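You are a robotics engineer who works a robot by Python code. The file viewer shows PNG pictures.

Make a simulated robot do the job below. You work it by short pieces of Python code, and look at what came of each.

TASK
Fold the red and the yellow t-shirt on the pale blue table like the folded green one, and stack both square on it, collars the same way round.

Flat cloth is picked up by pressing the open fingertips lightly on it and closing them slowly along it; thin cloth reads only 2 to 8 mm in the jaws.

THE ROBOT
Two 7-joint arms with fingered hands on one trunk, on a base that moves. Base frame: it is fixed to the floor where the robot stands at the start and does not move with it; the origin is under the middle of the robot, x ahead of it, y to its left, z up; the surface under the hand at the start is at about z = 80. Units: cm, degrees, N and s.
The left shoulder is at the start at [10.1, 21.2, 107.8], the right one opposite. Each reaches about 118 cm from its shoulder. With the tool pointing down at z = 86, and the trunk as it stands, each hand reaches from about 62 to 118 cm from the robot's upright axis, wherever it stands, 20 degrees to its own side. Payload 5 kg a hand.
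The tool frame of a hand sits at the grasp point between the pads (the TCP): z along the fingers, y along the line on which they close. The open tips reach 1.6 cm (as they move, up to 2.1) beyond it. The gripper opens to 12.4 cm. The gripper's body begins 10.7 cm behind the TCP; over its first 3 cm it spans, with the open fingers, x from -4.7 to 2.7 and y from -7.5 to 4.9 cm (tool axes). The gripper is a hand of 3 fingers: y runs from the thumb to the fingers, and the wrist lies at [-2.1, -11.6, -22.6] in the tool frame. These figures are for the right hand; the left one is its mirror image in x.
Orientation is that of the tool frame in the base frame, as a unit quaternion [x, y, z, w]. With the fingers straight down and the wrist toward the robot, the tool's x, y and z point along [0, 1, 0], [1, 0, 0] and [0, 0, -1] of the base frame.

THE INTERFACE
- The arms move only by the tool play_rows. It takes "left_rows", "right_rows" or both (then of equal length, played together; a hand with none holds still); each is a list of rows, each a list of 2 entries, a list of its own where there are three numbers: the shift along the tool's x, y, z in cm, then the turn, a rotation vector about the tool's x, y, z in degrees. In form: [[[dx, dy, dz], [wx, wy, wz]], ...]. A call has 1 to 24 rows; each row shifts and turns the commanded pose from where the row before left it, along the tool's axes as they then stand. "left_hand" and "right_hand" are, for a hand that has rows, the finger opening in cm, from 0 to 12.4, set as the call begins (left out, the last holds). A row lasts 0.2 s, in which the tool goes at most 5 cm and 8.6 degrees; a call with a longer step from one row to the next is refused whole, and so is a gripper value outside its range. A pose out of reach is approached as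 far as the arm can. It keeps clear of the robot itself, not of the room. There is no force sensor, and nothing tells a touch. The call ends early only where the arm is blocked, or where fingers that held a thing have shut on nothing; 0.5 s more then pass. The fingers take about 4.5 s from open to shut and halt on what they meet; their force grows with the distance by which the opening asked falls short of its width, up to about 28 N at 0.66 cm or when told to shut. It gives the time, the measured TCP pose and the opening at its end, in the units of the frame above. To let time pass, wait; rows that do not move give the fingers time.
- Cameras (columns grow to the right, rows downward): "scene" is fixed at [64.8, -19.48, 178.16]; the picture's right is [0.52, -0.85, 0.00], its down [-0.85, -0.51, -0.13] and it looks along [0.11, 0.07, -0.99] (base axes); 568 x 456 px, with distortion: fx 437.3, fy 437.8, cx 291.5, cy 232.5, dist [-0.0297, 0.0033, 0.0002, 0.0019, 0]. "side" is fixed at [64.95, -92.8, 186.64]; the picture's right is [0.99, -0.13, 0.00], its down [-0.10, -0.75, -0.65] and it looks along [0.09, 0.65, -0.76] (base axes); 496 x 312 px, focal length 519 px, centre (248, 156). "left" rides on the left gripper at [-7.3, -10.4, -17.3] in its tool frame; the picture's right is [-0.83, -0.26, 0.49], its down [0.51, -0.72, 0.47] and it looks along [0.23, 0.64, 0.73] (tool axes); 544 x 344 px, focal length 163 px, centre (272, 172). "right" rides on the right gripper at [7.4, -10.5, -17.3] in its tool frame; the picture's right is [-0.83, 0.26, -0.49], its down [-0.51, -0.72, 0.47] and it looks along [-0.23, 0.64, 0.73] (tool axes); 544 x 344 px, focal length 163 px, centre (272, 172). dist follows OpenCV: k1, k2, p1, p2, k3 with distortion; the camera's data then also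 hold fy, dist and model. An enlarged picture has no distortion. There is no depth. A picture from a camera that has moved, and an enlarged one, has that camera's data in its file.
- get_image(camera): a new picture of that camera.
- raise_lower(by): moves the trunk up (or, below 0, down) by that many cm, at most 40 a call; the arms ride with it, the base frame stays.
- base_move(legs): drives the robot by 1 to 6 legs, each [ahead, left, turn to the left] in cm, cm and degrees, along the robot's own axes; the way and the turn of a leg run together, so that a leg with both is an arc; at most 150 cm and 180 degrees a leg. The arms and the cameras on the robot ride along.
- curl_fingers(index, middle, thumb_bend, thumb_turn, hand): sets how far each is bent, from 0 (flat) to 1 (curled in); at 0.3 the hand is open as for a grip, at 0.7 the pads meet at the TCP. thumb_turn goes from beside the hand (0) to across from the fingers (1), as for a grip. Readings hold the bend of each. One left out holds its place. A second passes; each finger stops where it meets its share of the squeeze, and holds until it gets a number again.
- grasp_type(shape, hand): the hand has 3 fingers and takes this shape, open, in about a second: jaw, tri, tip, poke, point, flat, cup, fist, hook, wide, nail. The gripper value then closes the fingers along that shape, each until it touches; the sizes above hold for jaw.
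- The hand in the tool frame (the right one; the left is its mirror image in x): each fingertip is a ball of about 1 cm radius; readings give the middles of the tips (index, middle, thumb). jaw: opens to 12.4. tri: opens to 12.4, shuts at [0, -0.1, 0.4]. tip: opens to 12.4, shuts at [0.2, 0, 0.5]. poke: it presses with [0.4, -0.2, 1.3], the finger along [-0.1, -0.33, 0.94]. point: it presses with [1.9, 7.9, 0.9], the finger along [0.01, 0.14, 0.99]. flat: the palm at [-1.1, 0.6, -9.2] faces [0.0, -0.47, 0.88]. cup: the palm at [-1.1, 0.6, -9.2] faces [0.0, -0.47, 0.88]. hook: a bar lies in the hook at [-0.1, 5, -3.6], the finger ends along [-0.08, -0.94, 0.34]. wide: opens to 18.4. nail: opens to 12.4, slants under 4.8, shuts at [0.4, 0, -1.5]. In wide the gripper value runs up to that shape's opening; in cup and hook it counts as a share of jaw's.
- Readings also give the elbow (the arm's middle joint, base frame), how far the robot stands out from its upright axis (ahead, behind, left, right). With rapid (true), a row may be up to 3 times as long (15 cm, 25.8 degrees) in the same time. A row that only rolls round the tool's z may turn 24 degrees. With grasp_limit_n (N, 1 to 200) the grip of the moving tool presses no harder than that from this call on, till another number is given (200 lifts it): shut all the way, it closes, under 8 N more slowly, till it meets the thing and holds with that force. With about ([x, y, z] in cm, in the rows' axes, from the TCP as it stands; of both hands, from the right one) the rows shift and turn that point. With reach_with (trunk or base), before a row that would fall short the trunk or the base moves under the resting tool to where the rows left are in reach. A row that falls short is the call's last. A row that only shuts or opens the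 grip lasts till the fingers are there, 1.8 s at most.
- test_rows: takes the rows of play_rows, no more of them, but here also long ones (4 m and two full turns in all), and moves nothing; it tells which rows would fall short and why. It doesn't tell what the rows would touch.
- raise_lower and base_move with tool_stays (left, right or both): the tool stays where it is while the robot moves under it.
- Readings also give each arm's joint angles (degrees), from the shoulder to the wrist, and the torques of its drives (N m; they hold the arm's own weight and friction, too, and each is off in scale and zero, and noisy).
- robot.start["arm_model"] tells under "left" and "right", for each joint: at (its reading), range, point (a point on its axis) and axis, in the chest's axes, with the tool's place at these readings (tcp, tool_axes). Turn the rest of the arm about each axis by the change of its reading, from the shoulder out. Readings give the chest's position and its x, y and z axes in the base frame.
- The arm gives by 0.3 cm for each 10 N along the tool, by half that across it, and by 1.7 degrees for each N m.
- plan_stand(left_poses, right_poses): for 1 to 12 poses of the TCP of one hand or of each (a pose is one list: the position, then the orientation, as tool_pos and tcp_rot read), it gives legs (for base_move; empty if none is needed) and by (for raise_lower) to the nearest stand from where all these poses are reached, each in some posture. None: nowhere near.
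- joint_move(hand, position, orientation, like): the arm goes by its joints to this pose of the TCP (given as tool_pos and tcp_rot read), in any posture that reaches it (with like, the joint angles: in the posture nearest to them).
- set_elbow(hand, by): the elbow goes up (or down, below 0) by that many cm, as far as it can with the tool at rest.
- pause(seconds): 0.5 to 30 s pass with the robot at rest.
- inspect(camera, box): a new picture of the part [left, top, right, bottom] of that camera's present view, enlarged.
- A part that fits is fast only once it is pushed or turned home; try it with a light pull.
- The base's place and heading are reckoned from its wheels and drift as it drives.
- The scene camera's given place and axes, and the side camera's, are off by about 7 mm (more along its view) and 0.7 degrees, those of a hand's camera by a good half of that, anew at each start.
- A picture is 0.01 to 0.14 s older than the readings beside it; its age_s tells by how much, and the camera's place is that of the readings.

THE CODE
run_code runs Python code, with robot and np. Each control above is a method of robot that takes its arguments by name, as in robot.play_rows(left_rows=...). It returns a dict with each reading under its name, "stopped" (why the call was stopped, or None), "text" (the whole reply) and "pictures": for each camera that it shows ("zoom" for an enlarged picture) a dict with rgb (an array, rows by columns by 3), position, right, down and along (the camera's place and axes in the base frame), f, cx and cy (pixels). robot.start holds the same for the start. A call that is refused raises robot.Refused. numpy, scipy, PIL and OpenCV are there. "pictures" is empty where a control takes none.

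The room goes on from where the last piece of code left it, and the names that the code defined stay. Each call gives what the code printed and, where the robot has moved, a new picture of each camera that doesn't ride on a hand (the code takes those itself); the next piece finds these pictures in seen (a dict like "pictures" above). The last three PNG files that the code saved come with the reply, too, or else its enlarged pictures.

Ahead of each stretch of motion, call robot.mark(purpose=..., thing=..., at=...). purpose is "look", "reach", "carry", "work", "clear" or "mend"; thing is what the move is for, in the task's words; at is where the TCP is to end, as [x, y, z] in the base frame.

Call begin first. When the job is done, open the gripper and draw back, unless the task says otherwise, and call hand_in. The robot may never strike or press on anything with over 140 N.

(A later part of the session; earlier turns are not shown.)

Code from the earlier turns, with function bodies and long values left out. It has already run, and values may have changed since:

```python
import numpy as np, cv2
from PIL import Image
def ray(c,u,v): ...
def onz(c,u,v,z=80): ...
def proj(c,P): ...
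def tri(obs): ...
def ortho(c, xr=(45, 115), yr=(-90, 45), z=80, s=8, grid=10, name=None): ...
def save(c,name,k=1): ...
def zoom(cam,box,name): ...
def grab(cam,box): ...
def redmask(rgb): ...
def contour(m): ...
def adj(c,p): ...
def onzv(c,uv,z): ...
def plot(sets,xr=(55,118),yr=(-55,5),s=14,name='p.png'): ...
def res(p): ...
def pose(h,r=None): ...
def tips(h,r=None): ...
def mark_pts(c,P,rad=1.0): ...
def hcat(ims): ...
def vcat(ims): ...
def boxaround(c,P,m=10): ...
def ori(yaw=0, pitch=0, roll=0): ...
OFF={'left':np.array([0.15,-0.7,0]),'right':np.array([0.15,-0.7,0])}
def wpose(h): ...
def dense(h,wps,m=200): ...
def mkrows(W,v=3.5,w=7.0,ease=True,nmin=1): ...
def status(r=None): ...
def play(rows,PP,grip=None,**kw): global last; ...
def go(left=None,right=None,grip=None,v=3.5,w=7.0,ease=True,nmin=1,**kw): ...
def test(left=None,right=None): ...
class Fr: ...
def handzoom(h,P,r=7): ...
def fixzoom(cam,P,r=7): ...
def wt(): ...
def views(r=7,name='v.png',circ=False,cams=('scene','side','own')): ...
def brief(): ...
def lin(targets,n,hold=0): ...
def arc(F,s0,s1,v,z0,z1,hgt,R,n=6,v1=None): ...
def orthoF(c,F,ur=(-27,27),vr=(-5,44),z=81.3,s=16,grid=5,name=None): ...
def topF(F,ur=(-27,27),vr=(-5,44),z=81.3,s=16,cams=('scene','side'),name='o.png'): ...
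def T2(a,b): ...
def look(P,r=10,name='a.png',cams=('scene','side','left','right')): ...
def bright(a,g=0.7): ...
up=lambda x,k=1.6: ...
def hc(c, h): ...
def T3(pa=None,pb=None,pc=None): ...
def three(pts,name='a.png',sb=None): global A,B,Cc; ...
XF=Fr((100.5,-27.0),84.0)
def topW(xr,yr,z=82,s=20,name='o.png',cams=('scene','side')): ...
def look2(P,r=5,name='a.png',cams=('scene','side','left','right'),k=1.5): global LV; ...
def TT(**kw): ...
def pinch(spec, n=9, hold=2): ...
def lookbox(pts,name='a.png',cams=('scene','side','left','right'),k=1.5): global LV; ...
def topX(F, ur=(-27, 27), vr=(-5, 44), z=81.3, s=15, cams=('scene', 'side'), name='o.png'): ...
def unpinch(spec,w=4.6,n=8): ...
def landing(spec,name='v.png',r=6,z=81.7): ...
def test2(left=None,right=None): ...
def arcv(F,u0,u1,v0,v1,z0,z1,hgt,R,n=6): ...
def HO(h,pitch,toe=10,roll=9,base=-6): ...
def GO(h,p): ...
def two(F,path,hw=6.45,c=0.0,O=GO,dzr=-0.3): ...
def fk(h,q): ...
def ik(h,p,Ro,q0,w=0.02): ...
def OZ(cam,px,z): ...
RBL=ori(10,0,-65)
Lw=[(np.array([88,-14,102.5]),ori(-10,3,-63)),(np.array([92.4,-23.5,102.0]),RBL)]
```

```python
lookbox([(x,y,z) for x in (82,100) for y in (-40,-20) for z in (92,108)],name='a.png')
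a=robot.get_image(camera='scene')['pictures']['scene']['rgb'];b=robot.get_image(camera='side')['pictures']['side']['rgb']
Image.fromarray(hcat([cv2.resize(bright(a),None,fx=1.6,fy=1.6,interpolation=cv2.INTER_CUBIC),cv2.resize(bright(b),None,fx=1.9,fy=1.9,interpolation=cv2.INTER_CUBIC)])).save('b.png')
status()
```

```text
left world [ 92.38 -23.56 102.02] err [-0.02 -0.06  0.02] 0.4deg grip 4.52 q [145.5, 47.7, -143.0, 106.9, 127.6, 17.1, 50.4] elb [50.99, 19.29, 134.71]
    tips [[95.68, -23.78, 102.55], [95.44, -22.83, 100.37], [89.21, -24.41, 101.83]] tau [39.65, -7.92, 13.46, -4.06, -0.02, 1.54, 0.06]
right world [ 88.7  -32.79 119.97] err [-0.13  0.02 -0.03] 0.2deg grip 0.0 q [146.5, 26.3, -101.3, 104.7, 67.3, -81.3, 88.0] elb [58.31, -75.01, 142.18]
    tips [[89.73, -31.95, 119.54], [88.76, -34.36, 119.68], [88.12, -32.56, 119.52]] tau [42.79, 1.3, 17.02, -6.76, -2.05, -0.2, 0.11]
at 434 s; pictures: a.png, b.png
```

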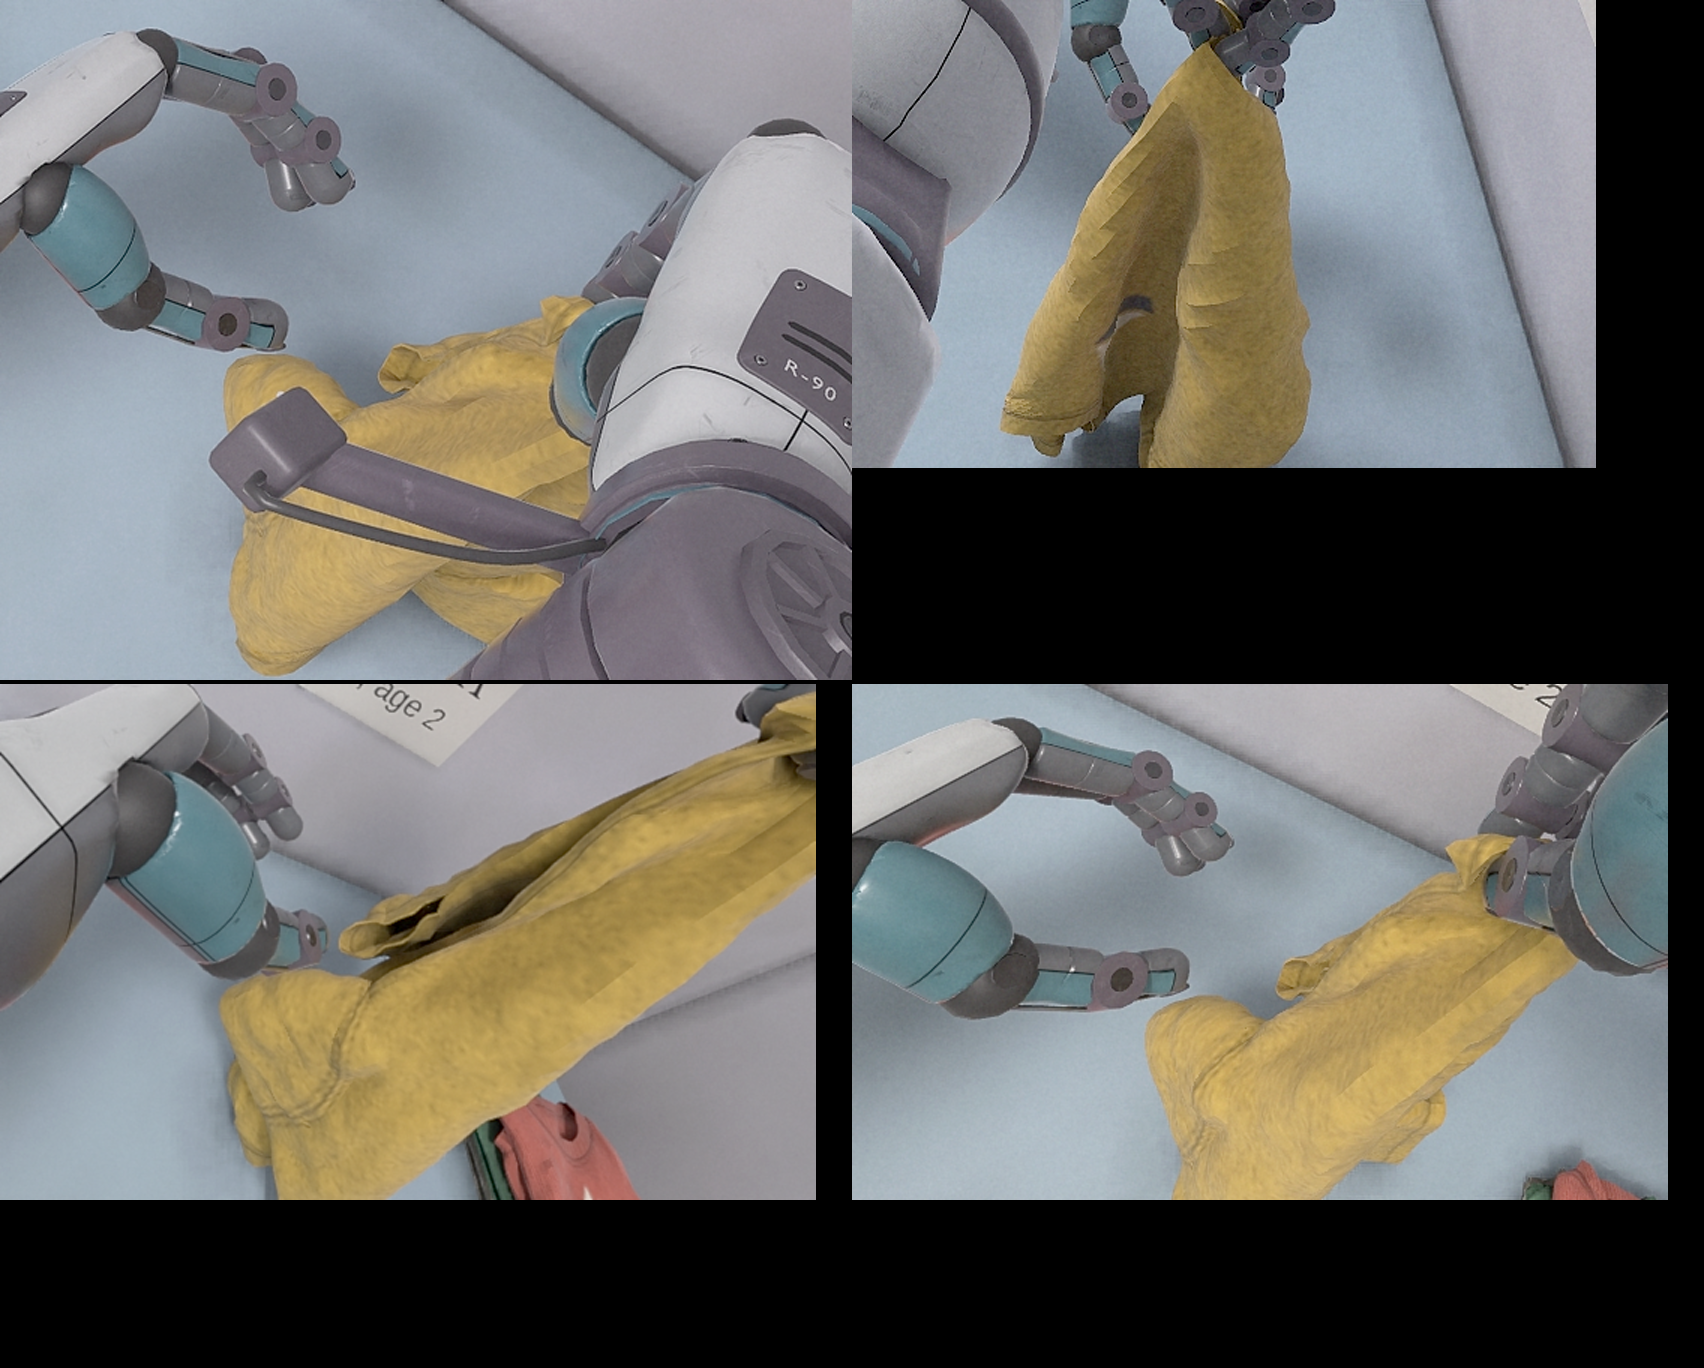

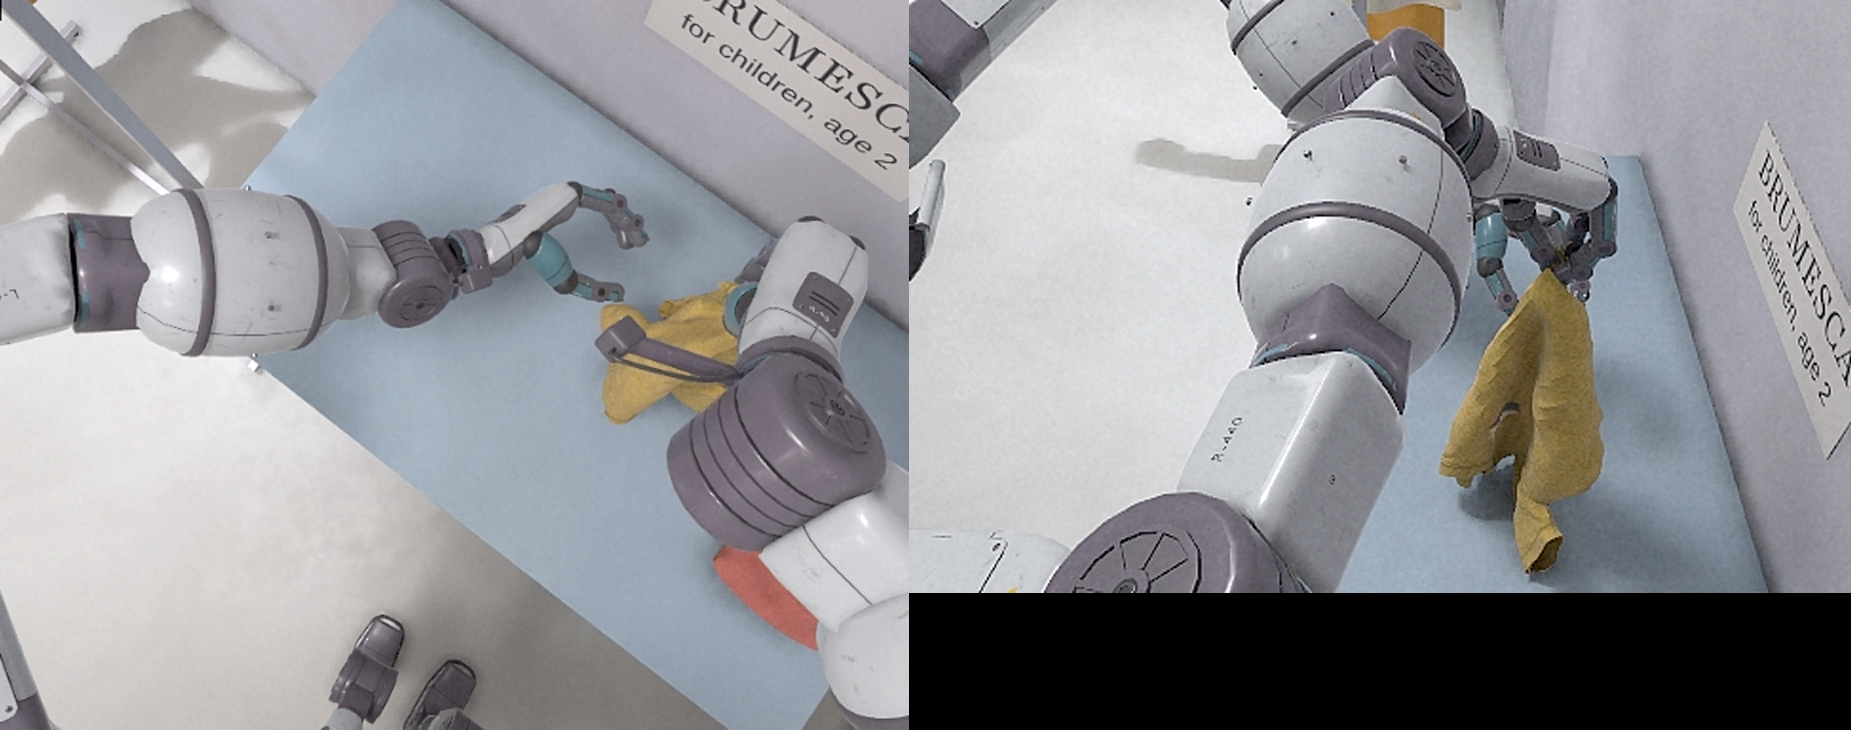

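```python
print(TT(scene=(400,365),left=(362,938),right=(1293,975)))
print(TT(scene=(352,408),left=(372,980),right=(1262,1020)))
V=look2((91,-30,99),r=4,name='a.png',cams=('scene','left','right'))
```

```text
([91.1, -30.0, 100.3], [[-2.9, 0.3], [1.1, 4.2], [2.6, -5.5]])
([88.3, -29.1, 101.0], [[-2.0, -0.1], [1.2, 4.4], [2.4, -5.1]])
at 434 s; pictures: a.png
```

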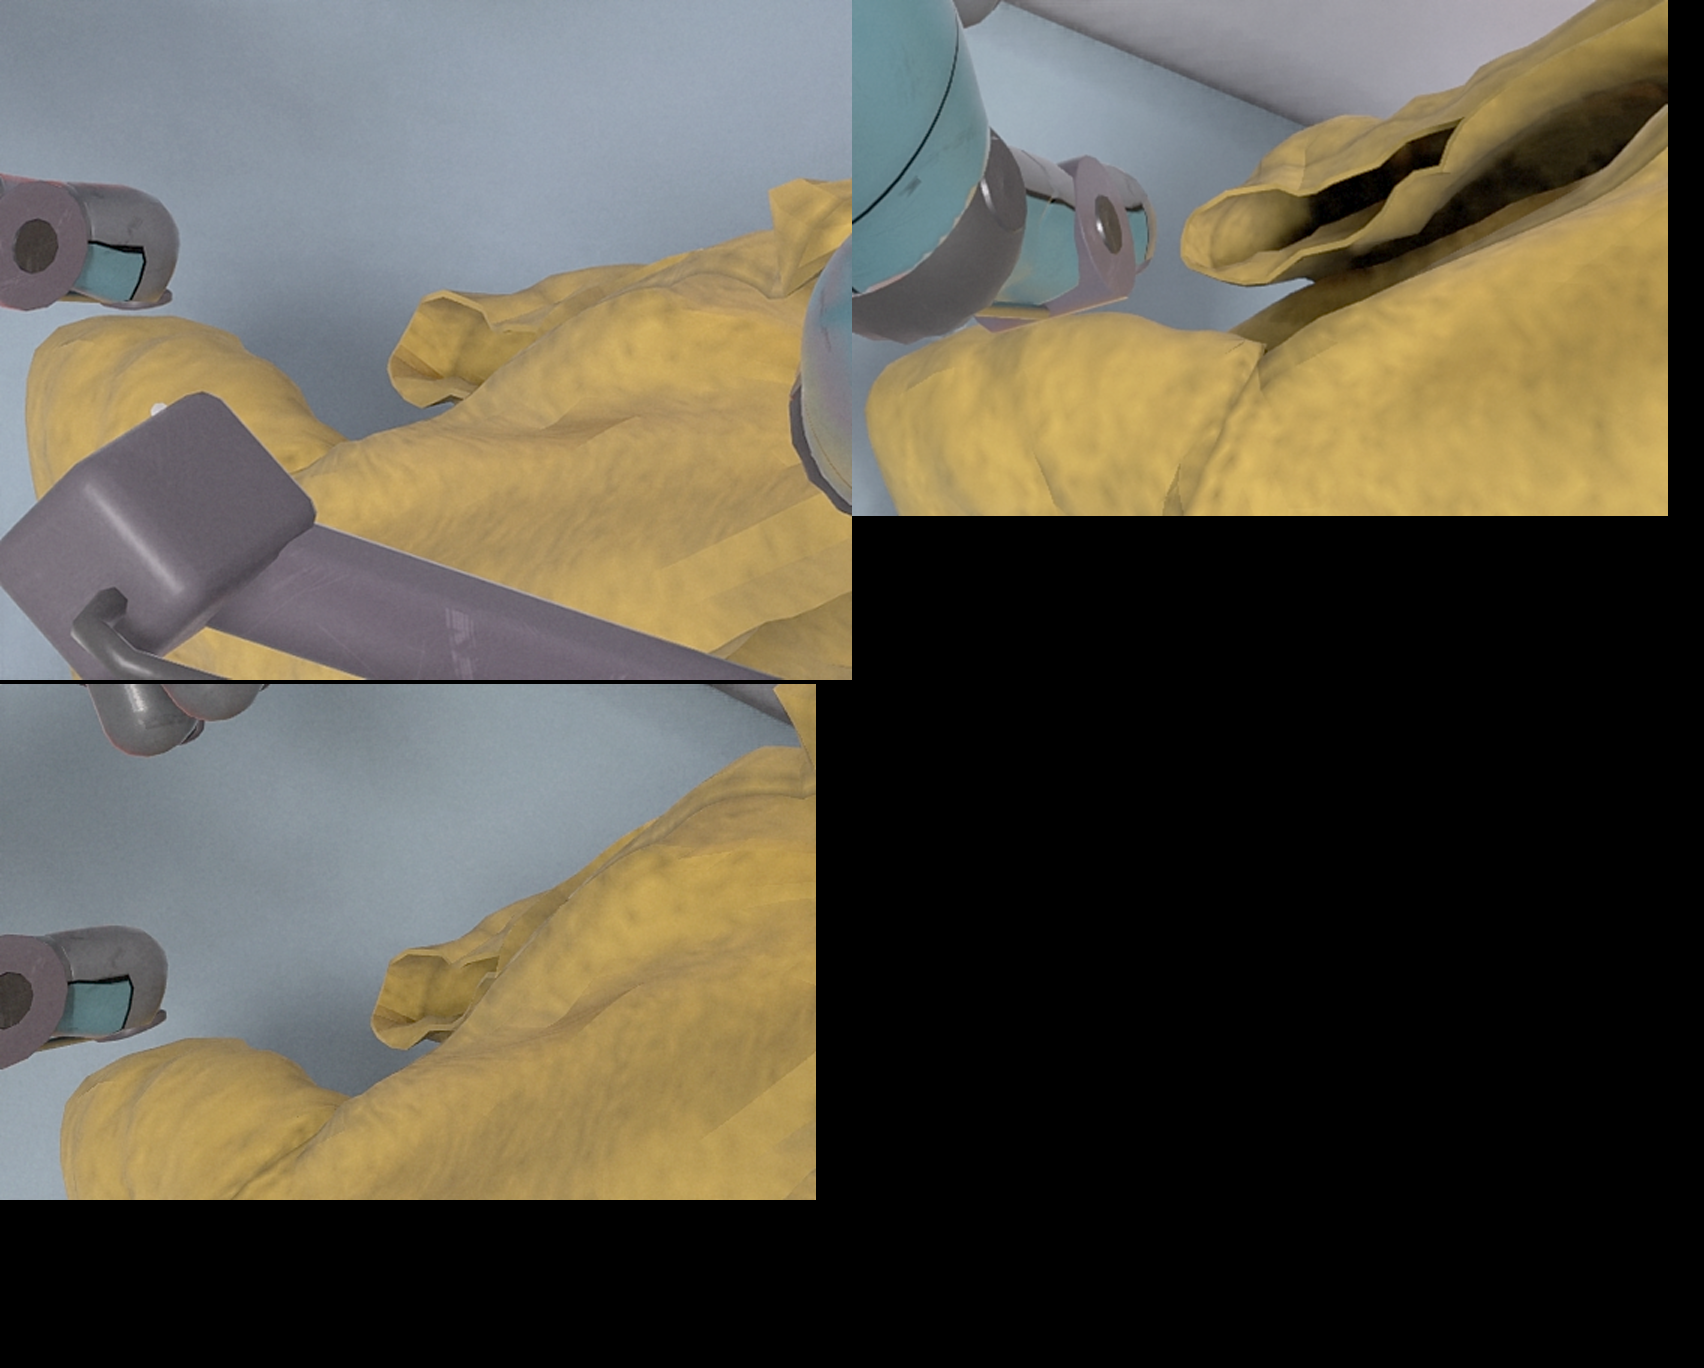

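```python
print('tip',TT(scene=(392,362),left=(1183,245),right=(375,1005)))
print('outer',TT(scene=(440,292),left=(1228,190),right=(402,950)))
print('inner',TT(scene=(440,392),left=(1275,262),right=(425,1025)))
print('armpit',TT(scene=(350,440),left=(1262,345),right=(355,1100)))
print('thumb',TT(scene=(130,240),left=(1118,215),right=(125,970)))
print(np.round(tips('left')-OFF['left'],1))
r=test2(left=[((92.7,-27.5,99.6),RBL),((92.7,-30.6,99.0),RBL)])
```

```text
tip ([91.1, -29.5, 98.9], [[-4.5, -10.0], [5.9, 19.8], [5.6, -12.8]])
outer ([91.8, -29.4, 100.7], [[-8.3, 0.0], [3.1, 11.4], [7.2, -13.1]])
inner ([90.3, -30.4, 100.6], [[-4.2, -1.6], [3.6, 12.5], [4.6, -12.1]])
armpit ([88.5, -29.5, 100.4], [[-6.2, 4.4], [2.6, 9.7], [6.0, -14.8]])
thumb ([88.8, -24.1, 103.2], [[-6.6, 3.0], [2.9, 9.8], [7.0, -13.3]])
[[ 95.7 -23.8 102.6]
 [ 95.4 -22.8 100.4]
 [ 89.2 -24.4 101.8]]
every row is in reach
left fingertips at the last pose, as now bent (base frame): [[96.8, -31.6, 99.5], [96.6, -30.6, 97.3], [90.3, -32.2, 98.8]]
at 434 s; pictures: scene, side
```

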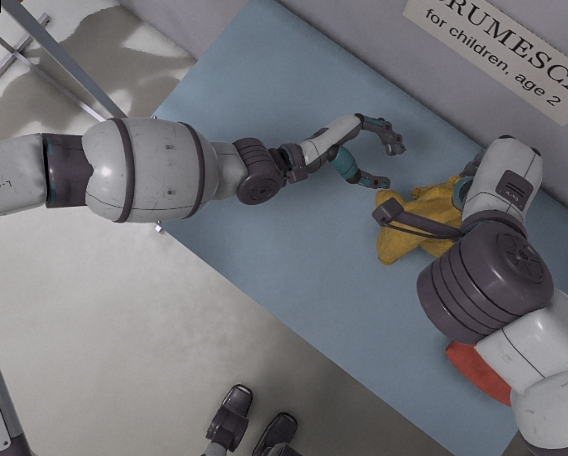

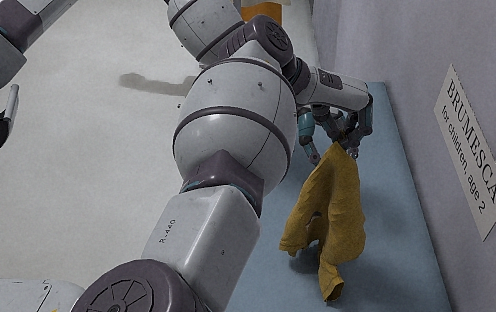

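```python
robot.mark(purpose='reach',thing='yellow t-shirt hem corner',at=[93.6,-31.6,99.0])
go(left=[((92.8,-25.8,100.2),RBL),((92.8,-28.4,99.0),RBL)],v=2.0)
status()
V=look2((91,-30,99),r=4.5,name='a.png',cams=('scene','left','right'))
```

```text
left world [ 92.77 -28.49  98.94] err [-0.03 -0.09 -0.06] 0.4deg grip 4.52 q [139.9, 43.1, -139.7, 105.9, 137.3, 21.0, 41.1] elb [54.51, 16.41, 132.8]
    tips [[96.07, -28.71, 99.47], [95.83, -27.76, 97.29], [89.6, -29.34, 98.76]] tau [41.65, -5.1, 13.2, -3.44, -0.19, 1.26, 0.11]
right world [ 88.69 -32.74 119.98] err [-0.14  0.07 -0.02] 0.2deg grip 0.0 q [146.4, 26.3, -101.4, 104.7, 67.3, -81.3, 88.0] elb [58.41, -74.99, 142.2]
    tips [[89.72, -31.9, 119.55], [88.75, -34.31, 119.69], [88.11, -32.51, 119.53]] tau [42.87, 1.96, 15.93, -6.62, -1.95, -0.2, 0.24]
at 437 s; pictures: scene, side, a.png
```

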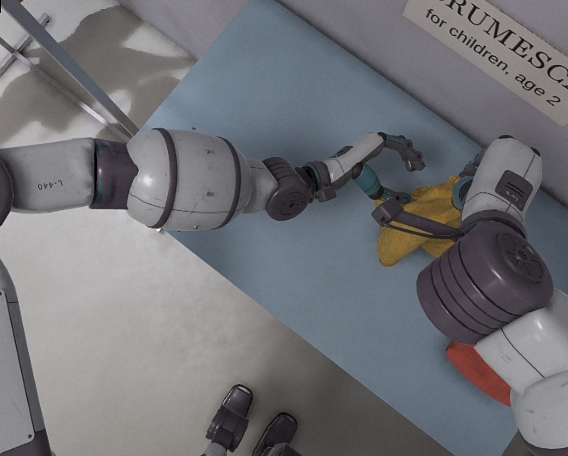

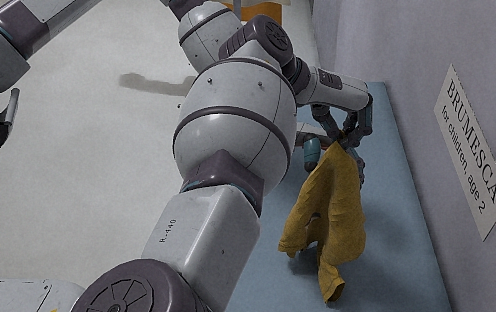

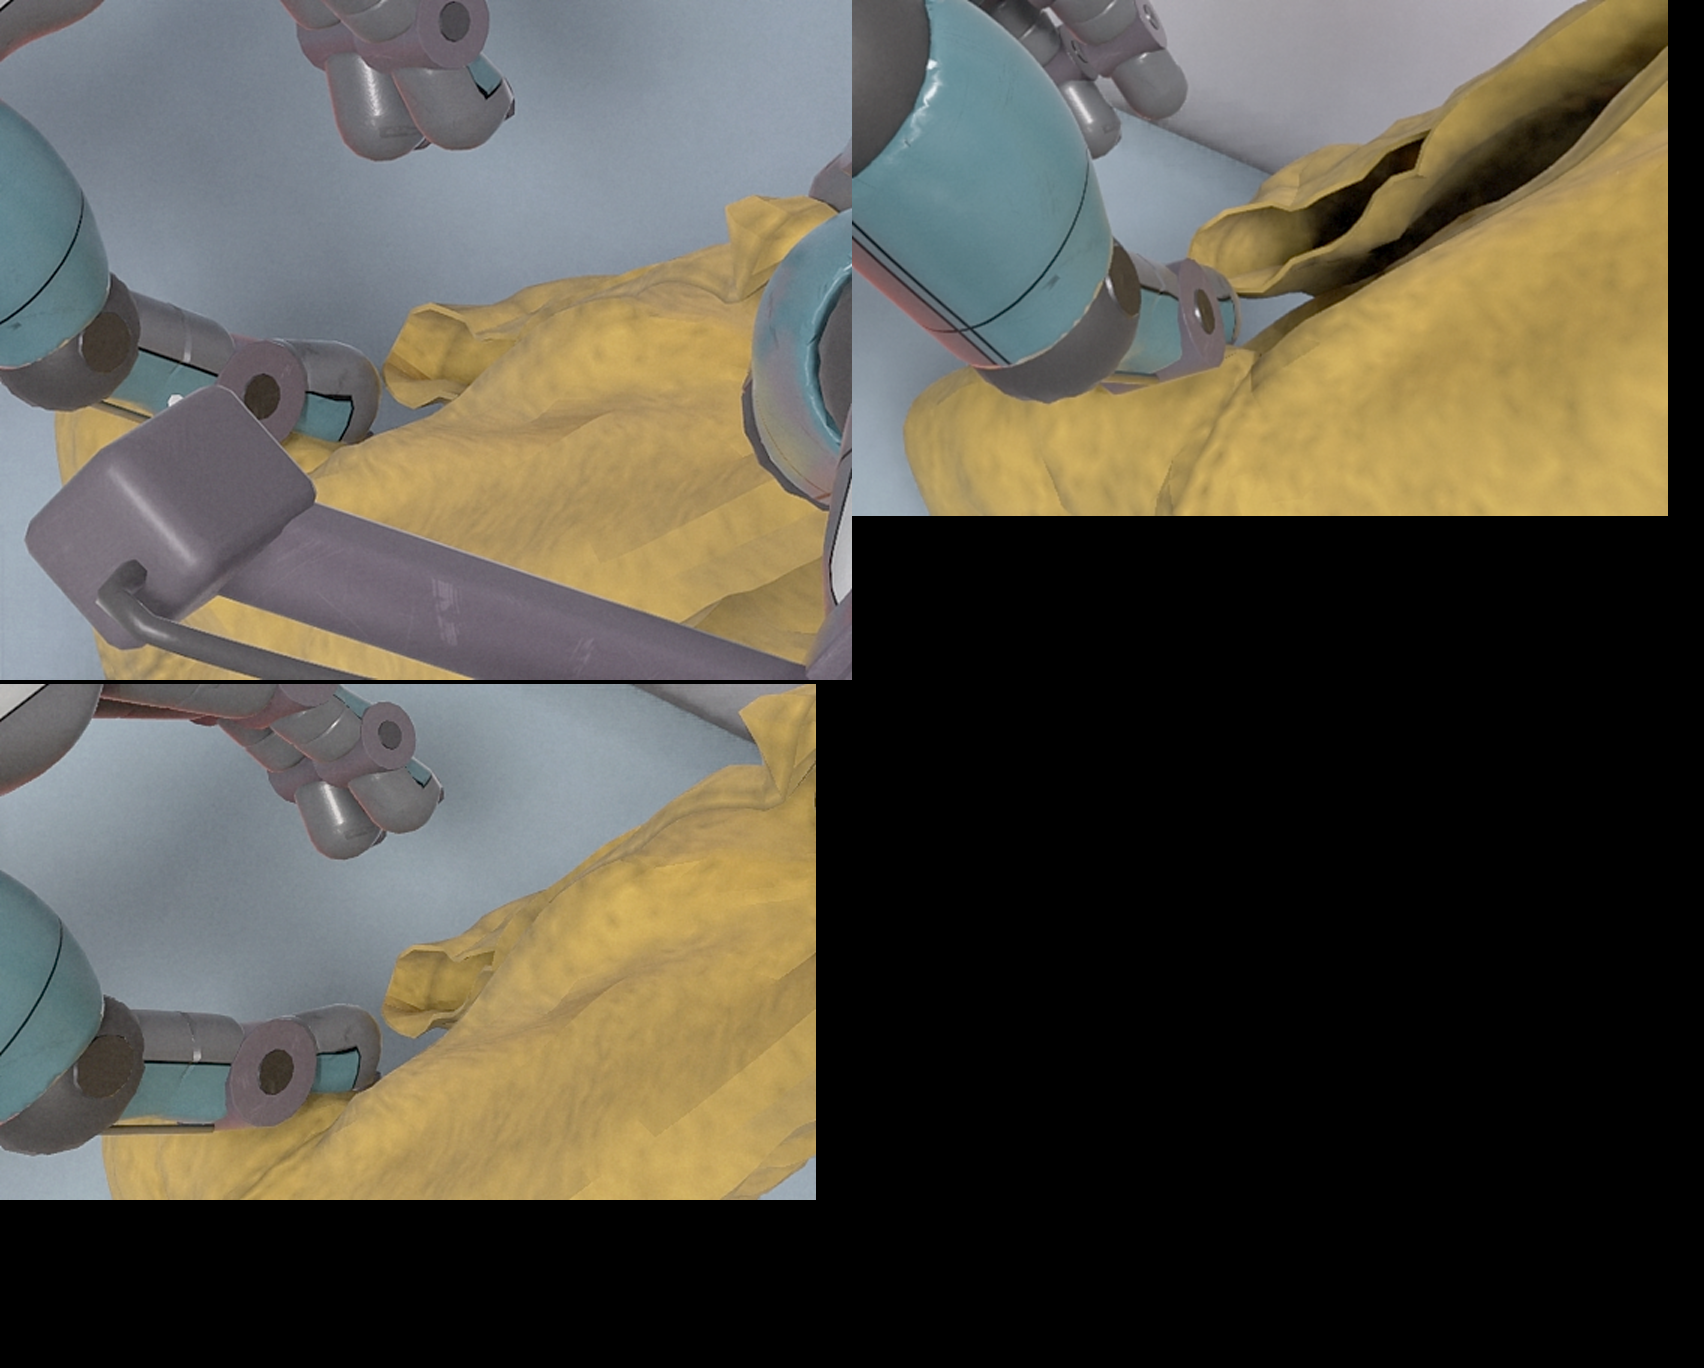

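```python
go(left=[((92.8,-30.0,98.6),RBL),((93.4,-31.3,98.8),RBL)],v=1.2)
status()
V=look2((91,-30.5,99),r=4.5,name='a.png',cams=('scene','left','right'))
```

```text
left world [ 93.49 -31.39  98.71] err [ 0.09 -0.09 -0.09] 0.4deg grip 4.52 q [139.6, 39.2, -139.7, 104.9, 140.5, 22.9, 40.4] elb [56.49, 13.79, 133.27]
    tips [[96.79, -31.61, 99.24], [96.55, -30.66, 97.06], [90.32, -32.24, 98.53]] tau [42.7, -4.0, 12.61, -3.72, -0.14, 1.33, 0.04]
right world [ 88.71 -32.77 119.96] err [-0.12  0.04 -0.04] 0.2deg grip 0.0 q [146.4, 26.3, -101.4, 104.7, 67.3, -81.3, 88.0] elb [58.41, -74.99, 142.2]
    tips [[89.74, -31.94, 119.53], [88.77, -34.34, 119.68], [88.13, -32.54, 119.51]] tau [43.65, 1.69, 16.4, -6.86, -1.97, -0.11, 0.2]
at 439 s; pictures: scene, side, a.png
```

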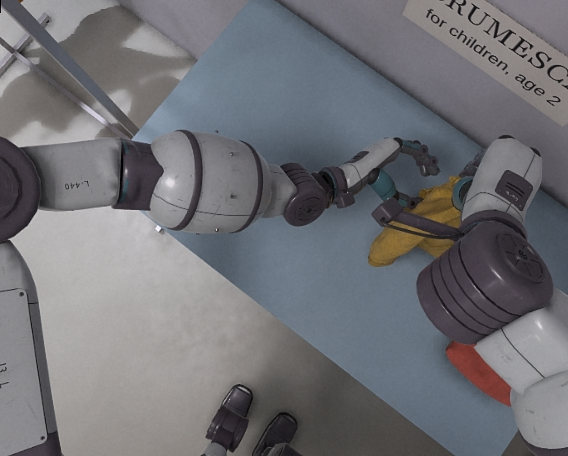

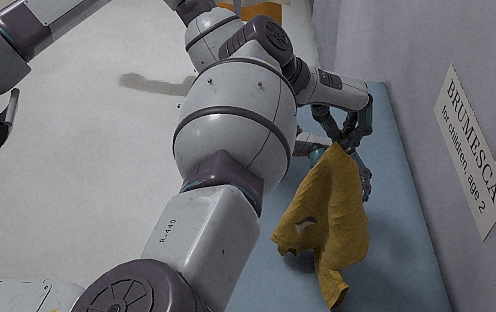

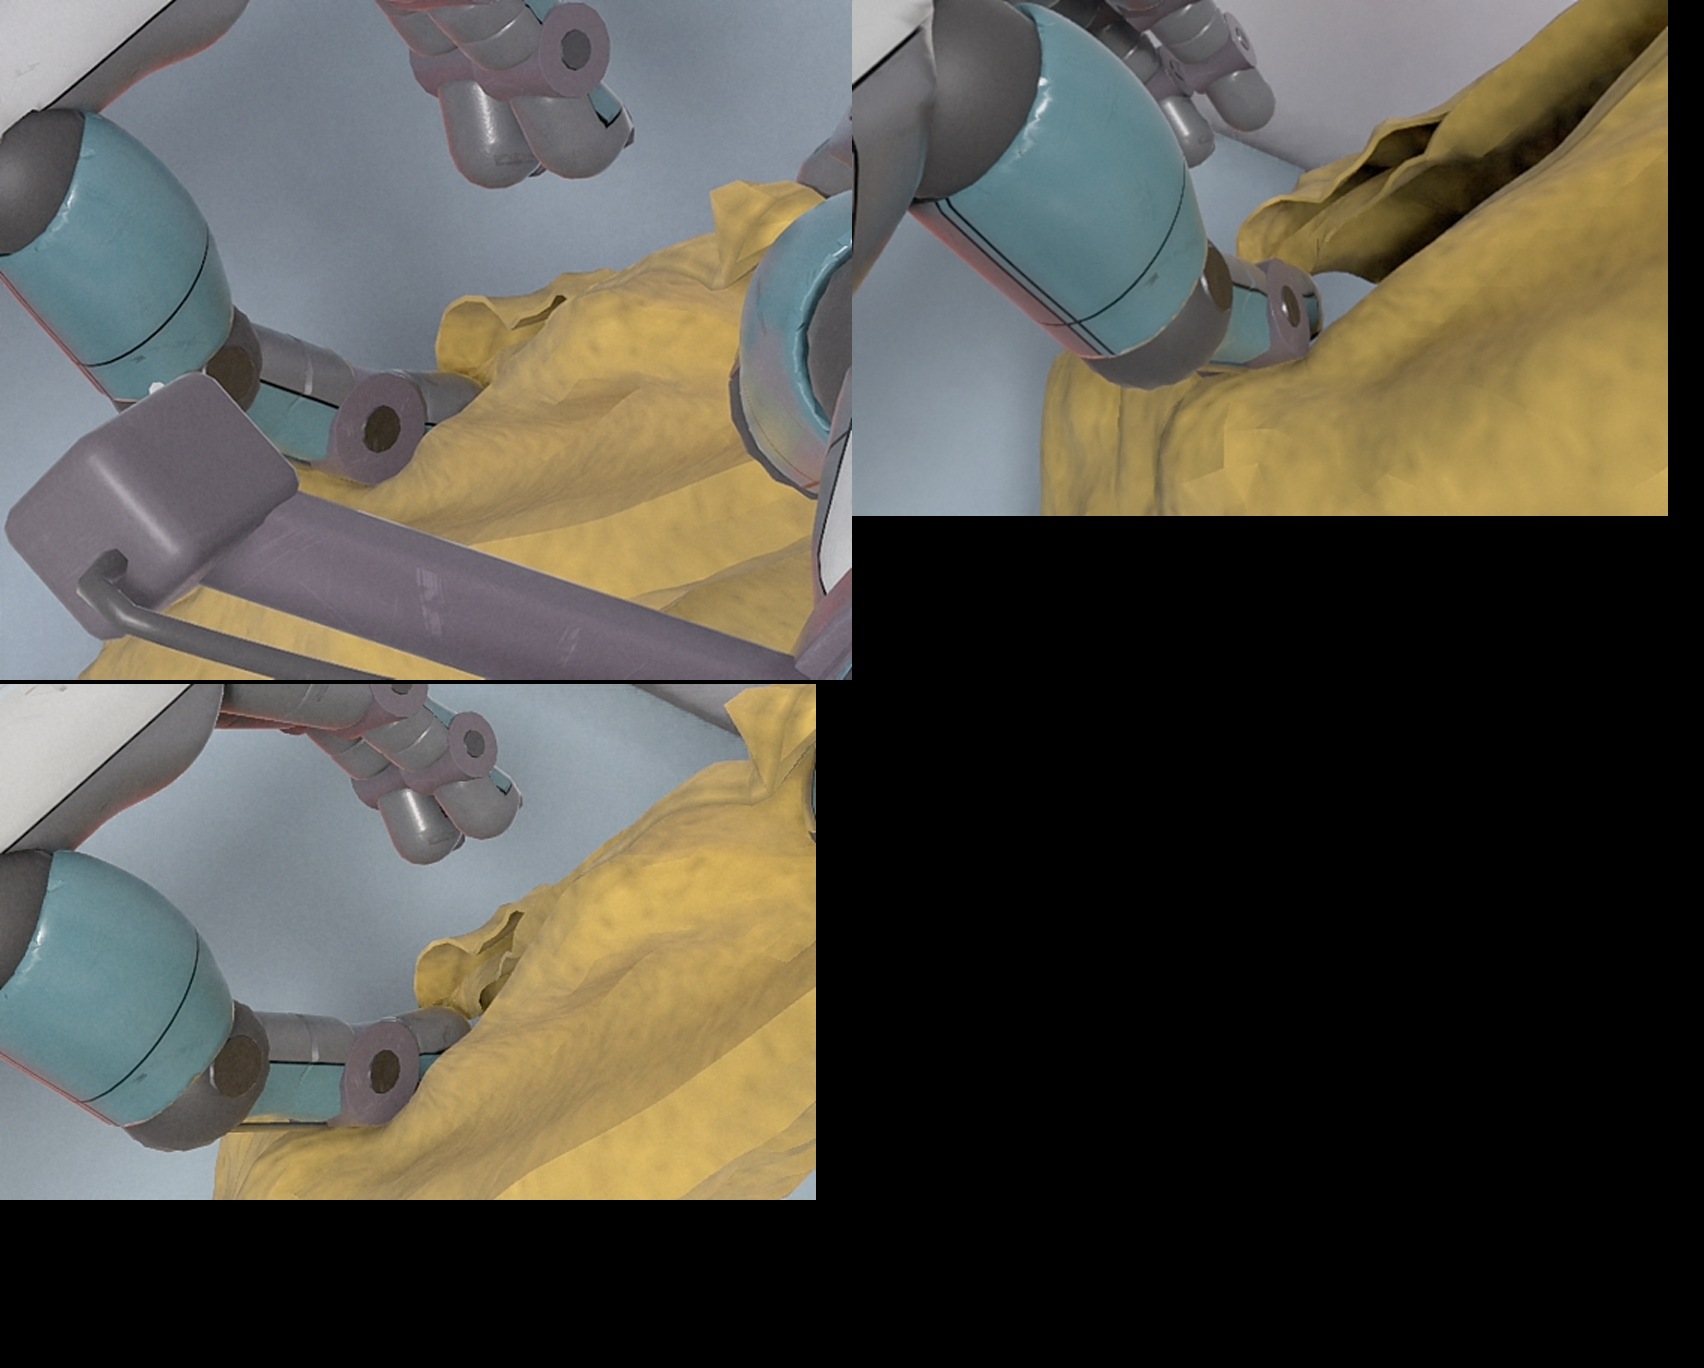

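```python
print('tip',TT(scene=(437,355),left=(1238,245),right=(415,975)))
print('outer',TT(scene=(465,297),left=(1275,200),right=(440,940)))
go(left=[((93.8,-32.7,99.3),RBL)],v=1.0)
V=look2((92,-32,99),r=4.5,name='a.png',cams=('scene','left','right'))
status()
```

```text
tip ([91.3, -30.6, 99.6], [[-6.6, -6.1], [3.4, 7.2], [4.6, -4.1]])
outer ([91.7, -30.5, 101.2], [[-4.4, 6.4], [0.1, 1.5], [2.8, -7.5]])
left world [ 93.79 -32.77  99.19] err [-0.01 -0.07 -0.11] 0.4deg grip 4.52 q [140.1, 37.4, -139.9, 104.6, 142.6, 23.5, 40.0] elb [57.22, 12.6, 133.98]
    tips [[97.09, -32.99, 99.72], [96.85, -32.04, 97.54], [90.62, -33.62, 99.01]] tau [43.56, -4.5, 13.63, -4.58, -0.2, 1.29, 0.13]
right world [ 88.69 -32.72 119.97] err [-0.14  0.09 -0.03] 0.2deg grip 0.0 q [146.4, 26.3, -101.4, 104.7, 67.3, -81.3, 88.0] elb [58.41, -74.99, 142.2]
    tips [[89.72, -31.88, 119.54], [88.75, -34.29, 119.69], [88.1, -32.49, 119.52]] tau [43.93, 1.53, 16.17, -6.93, -2.03, -0.13, 0.19]
at 441 s; pictures: scene, side, a.png
```

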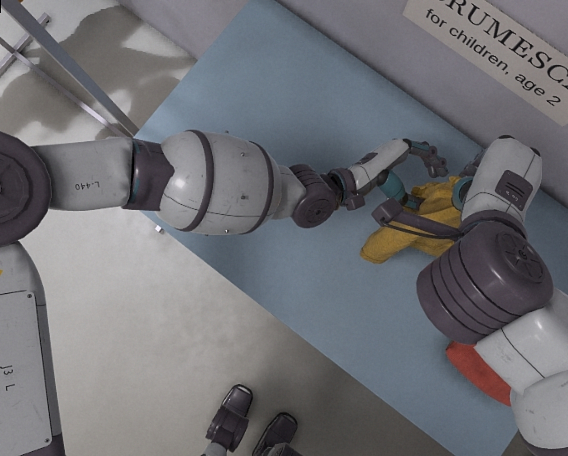

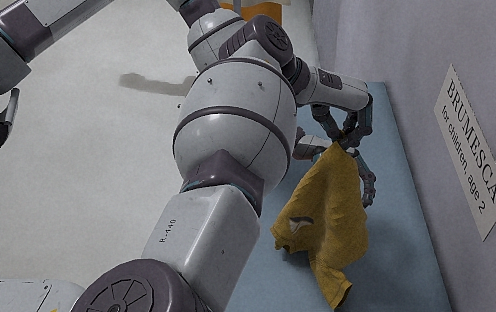

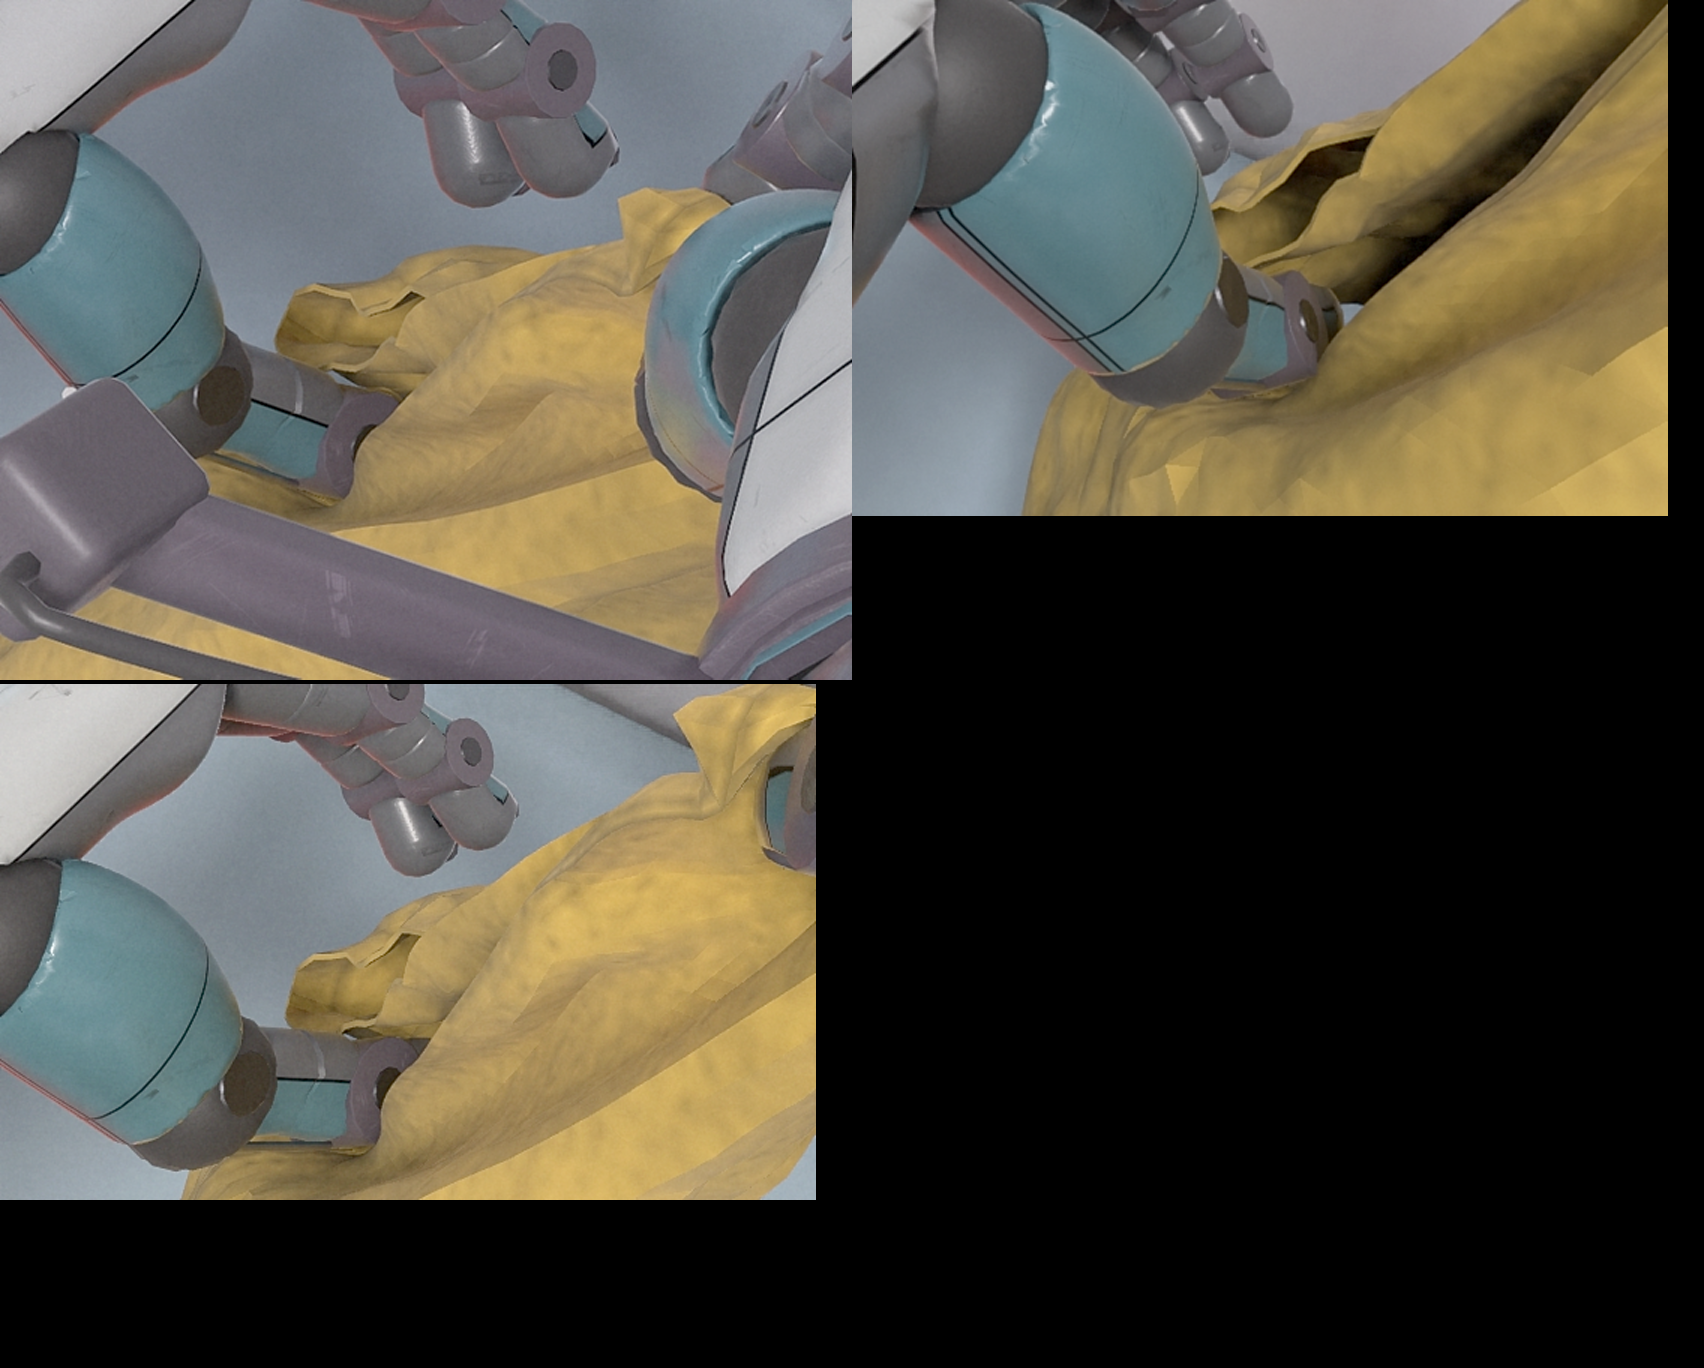

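```python
play(*lin({'left':((92.9,-32.4,99.6),RBL)},9,hold=2),grip={'left':0});brief()
V=look2((92,-32,99),r=4.5,name='a.png',cams=('scene','left','right','side'))
```

```text
l z 99.60 err [ 0.09 -0.11 -0.11] rot [-0.3  0.2 -0.1] g 0.0 [[-1.09, 0.67, 0.56], [1.55, 0.14, 0.49], [-0.14, -0.99, 0.56]] [42.02, -3.52, 13.14, -4.11, -0.27, 1.29, 0.13]
r z 120.00 err [-0.13  0.06 -0.04] rot [ 0.1 -0.1 -0.2] g 0.0 [[0.97, 0.82, 0.58], [-1.55, 0.22, 0.33], [0.15, -0.68, 0.34]] [44.07, 1.44, 16.57, -7.0, -1.97, -0.17, 0.3]
at 444 s; pictures: scene, side, a.png
```

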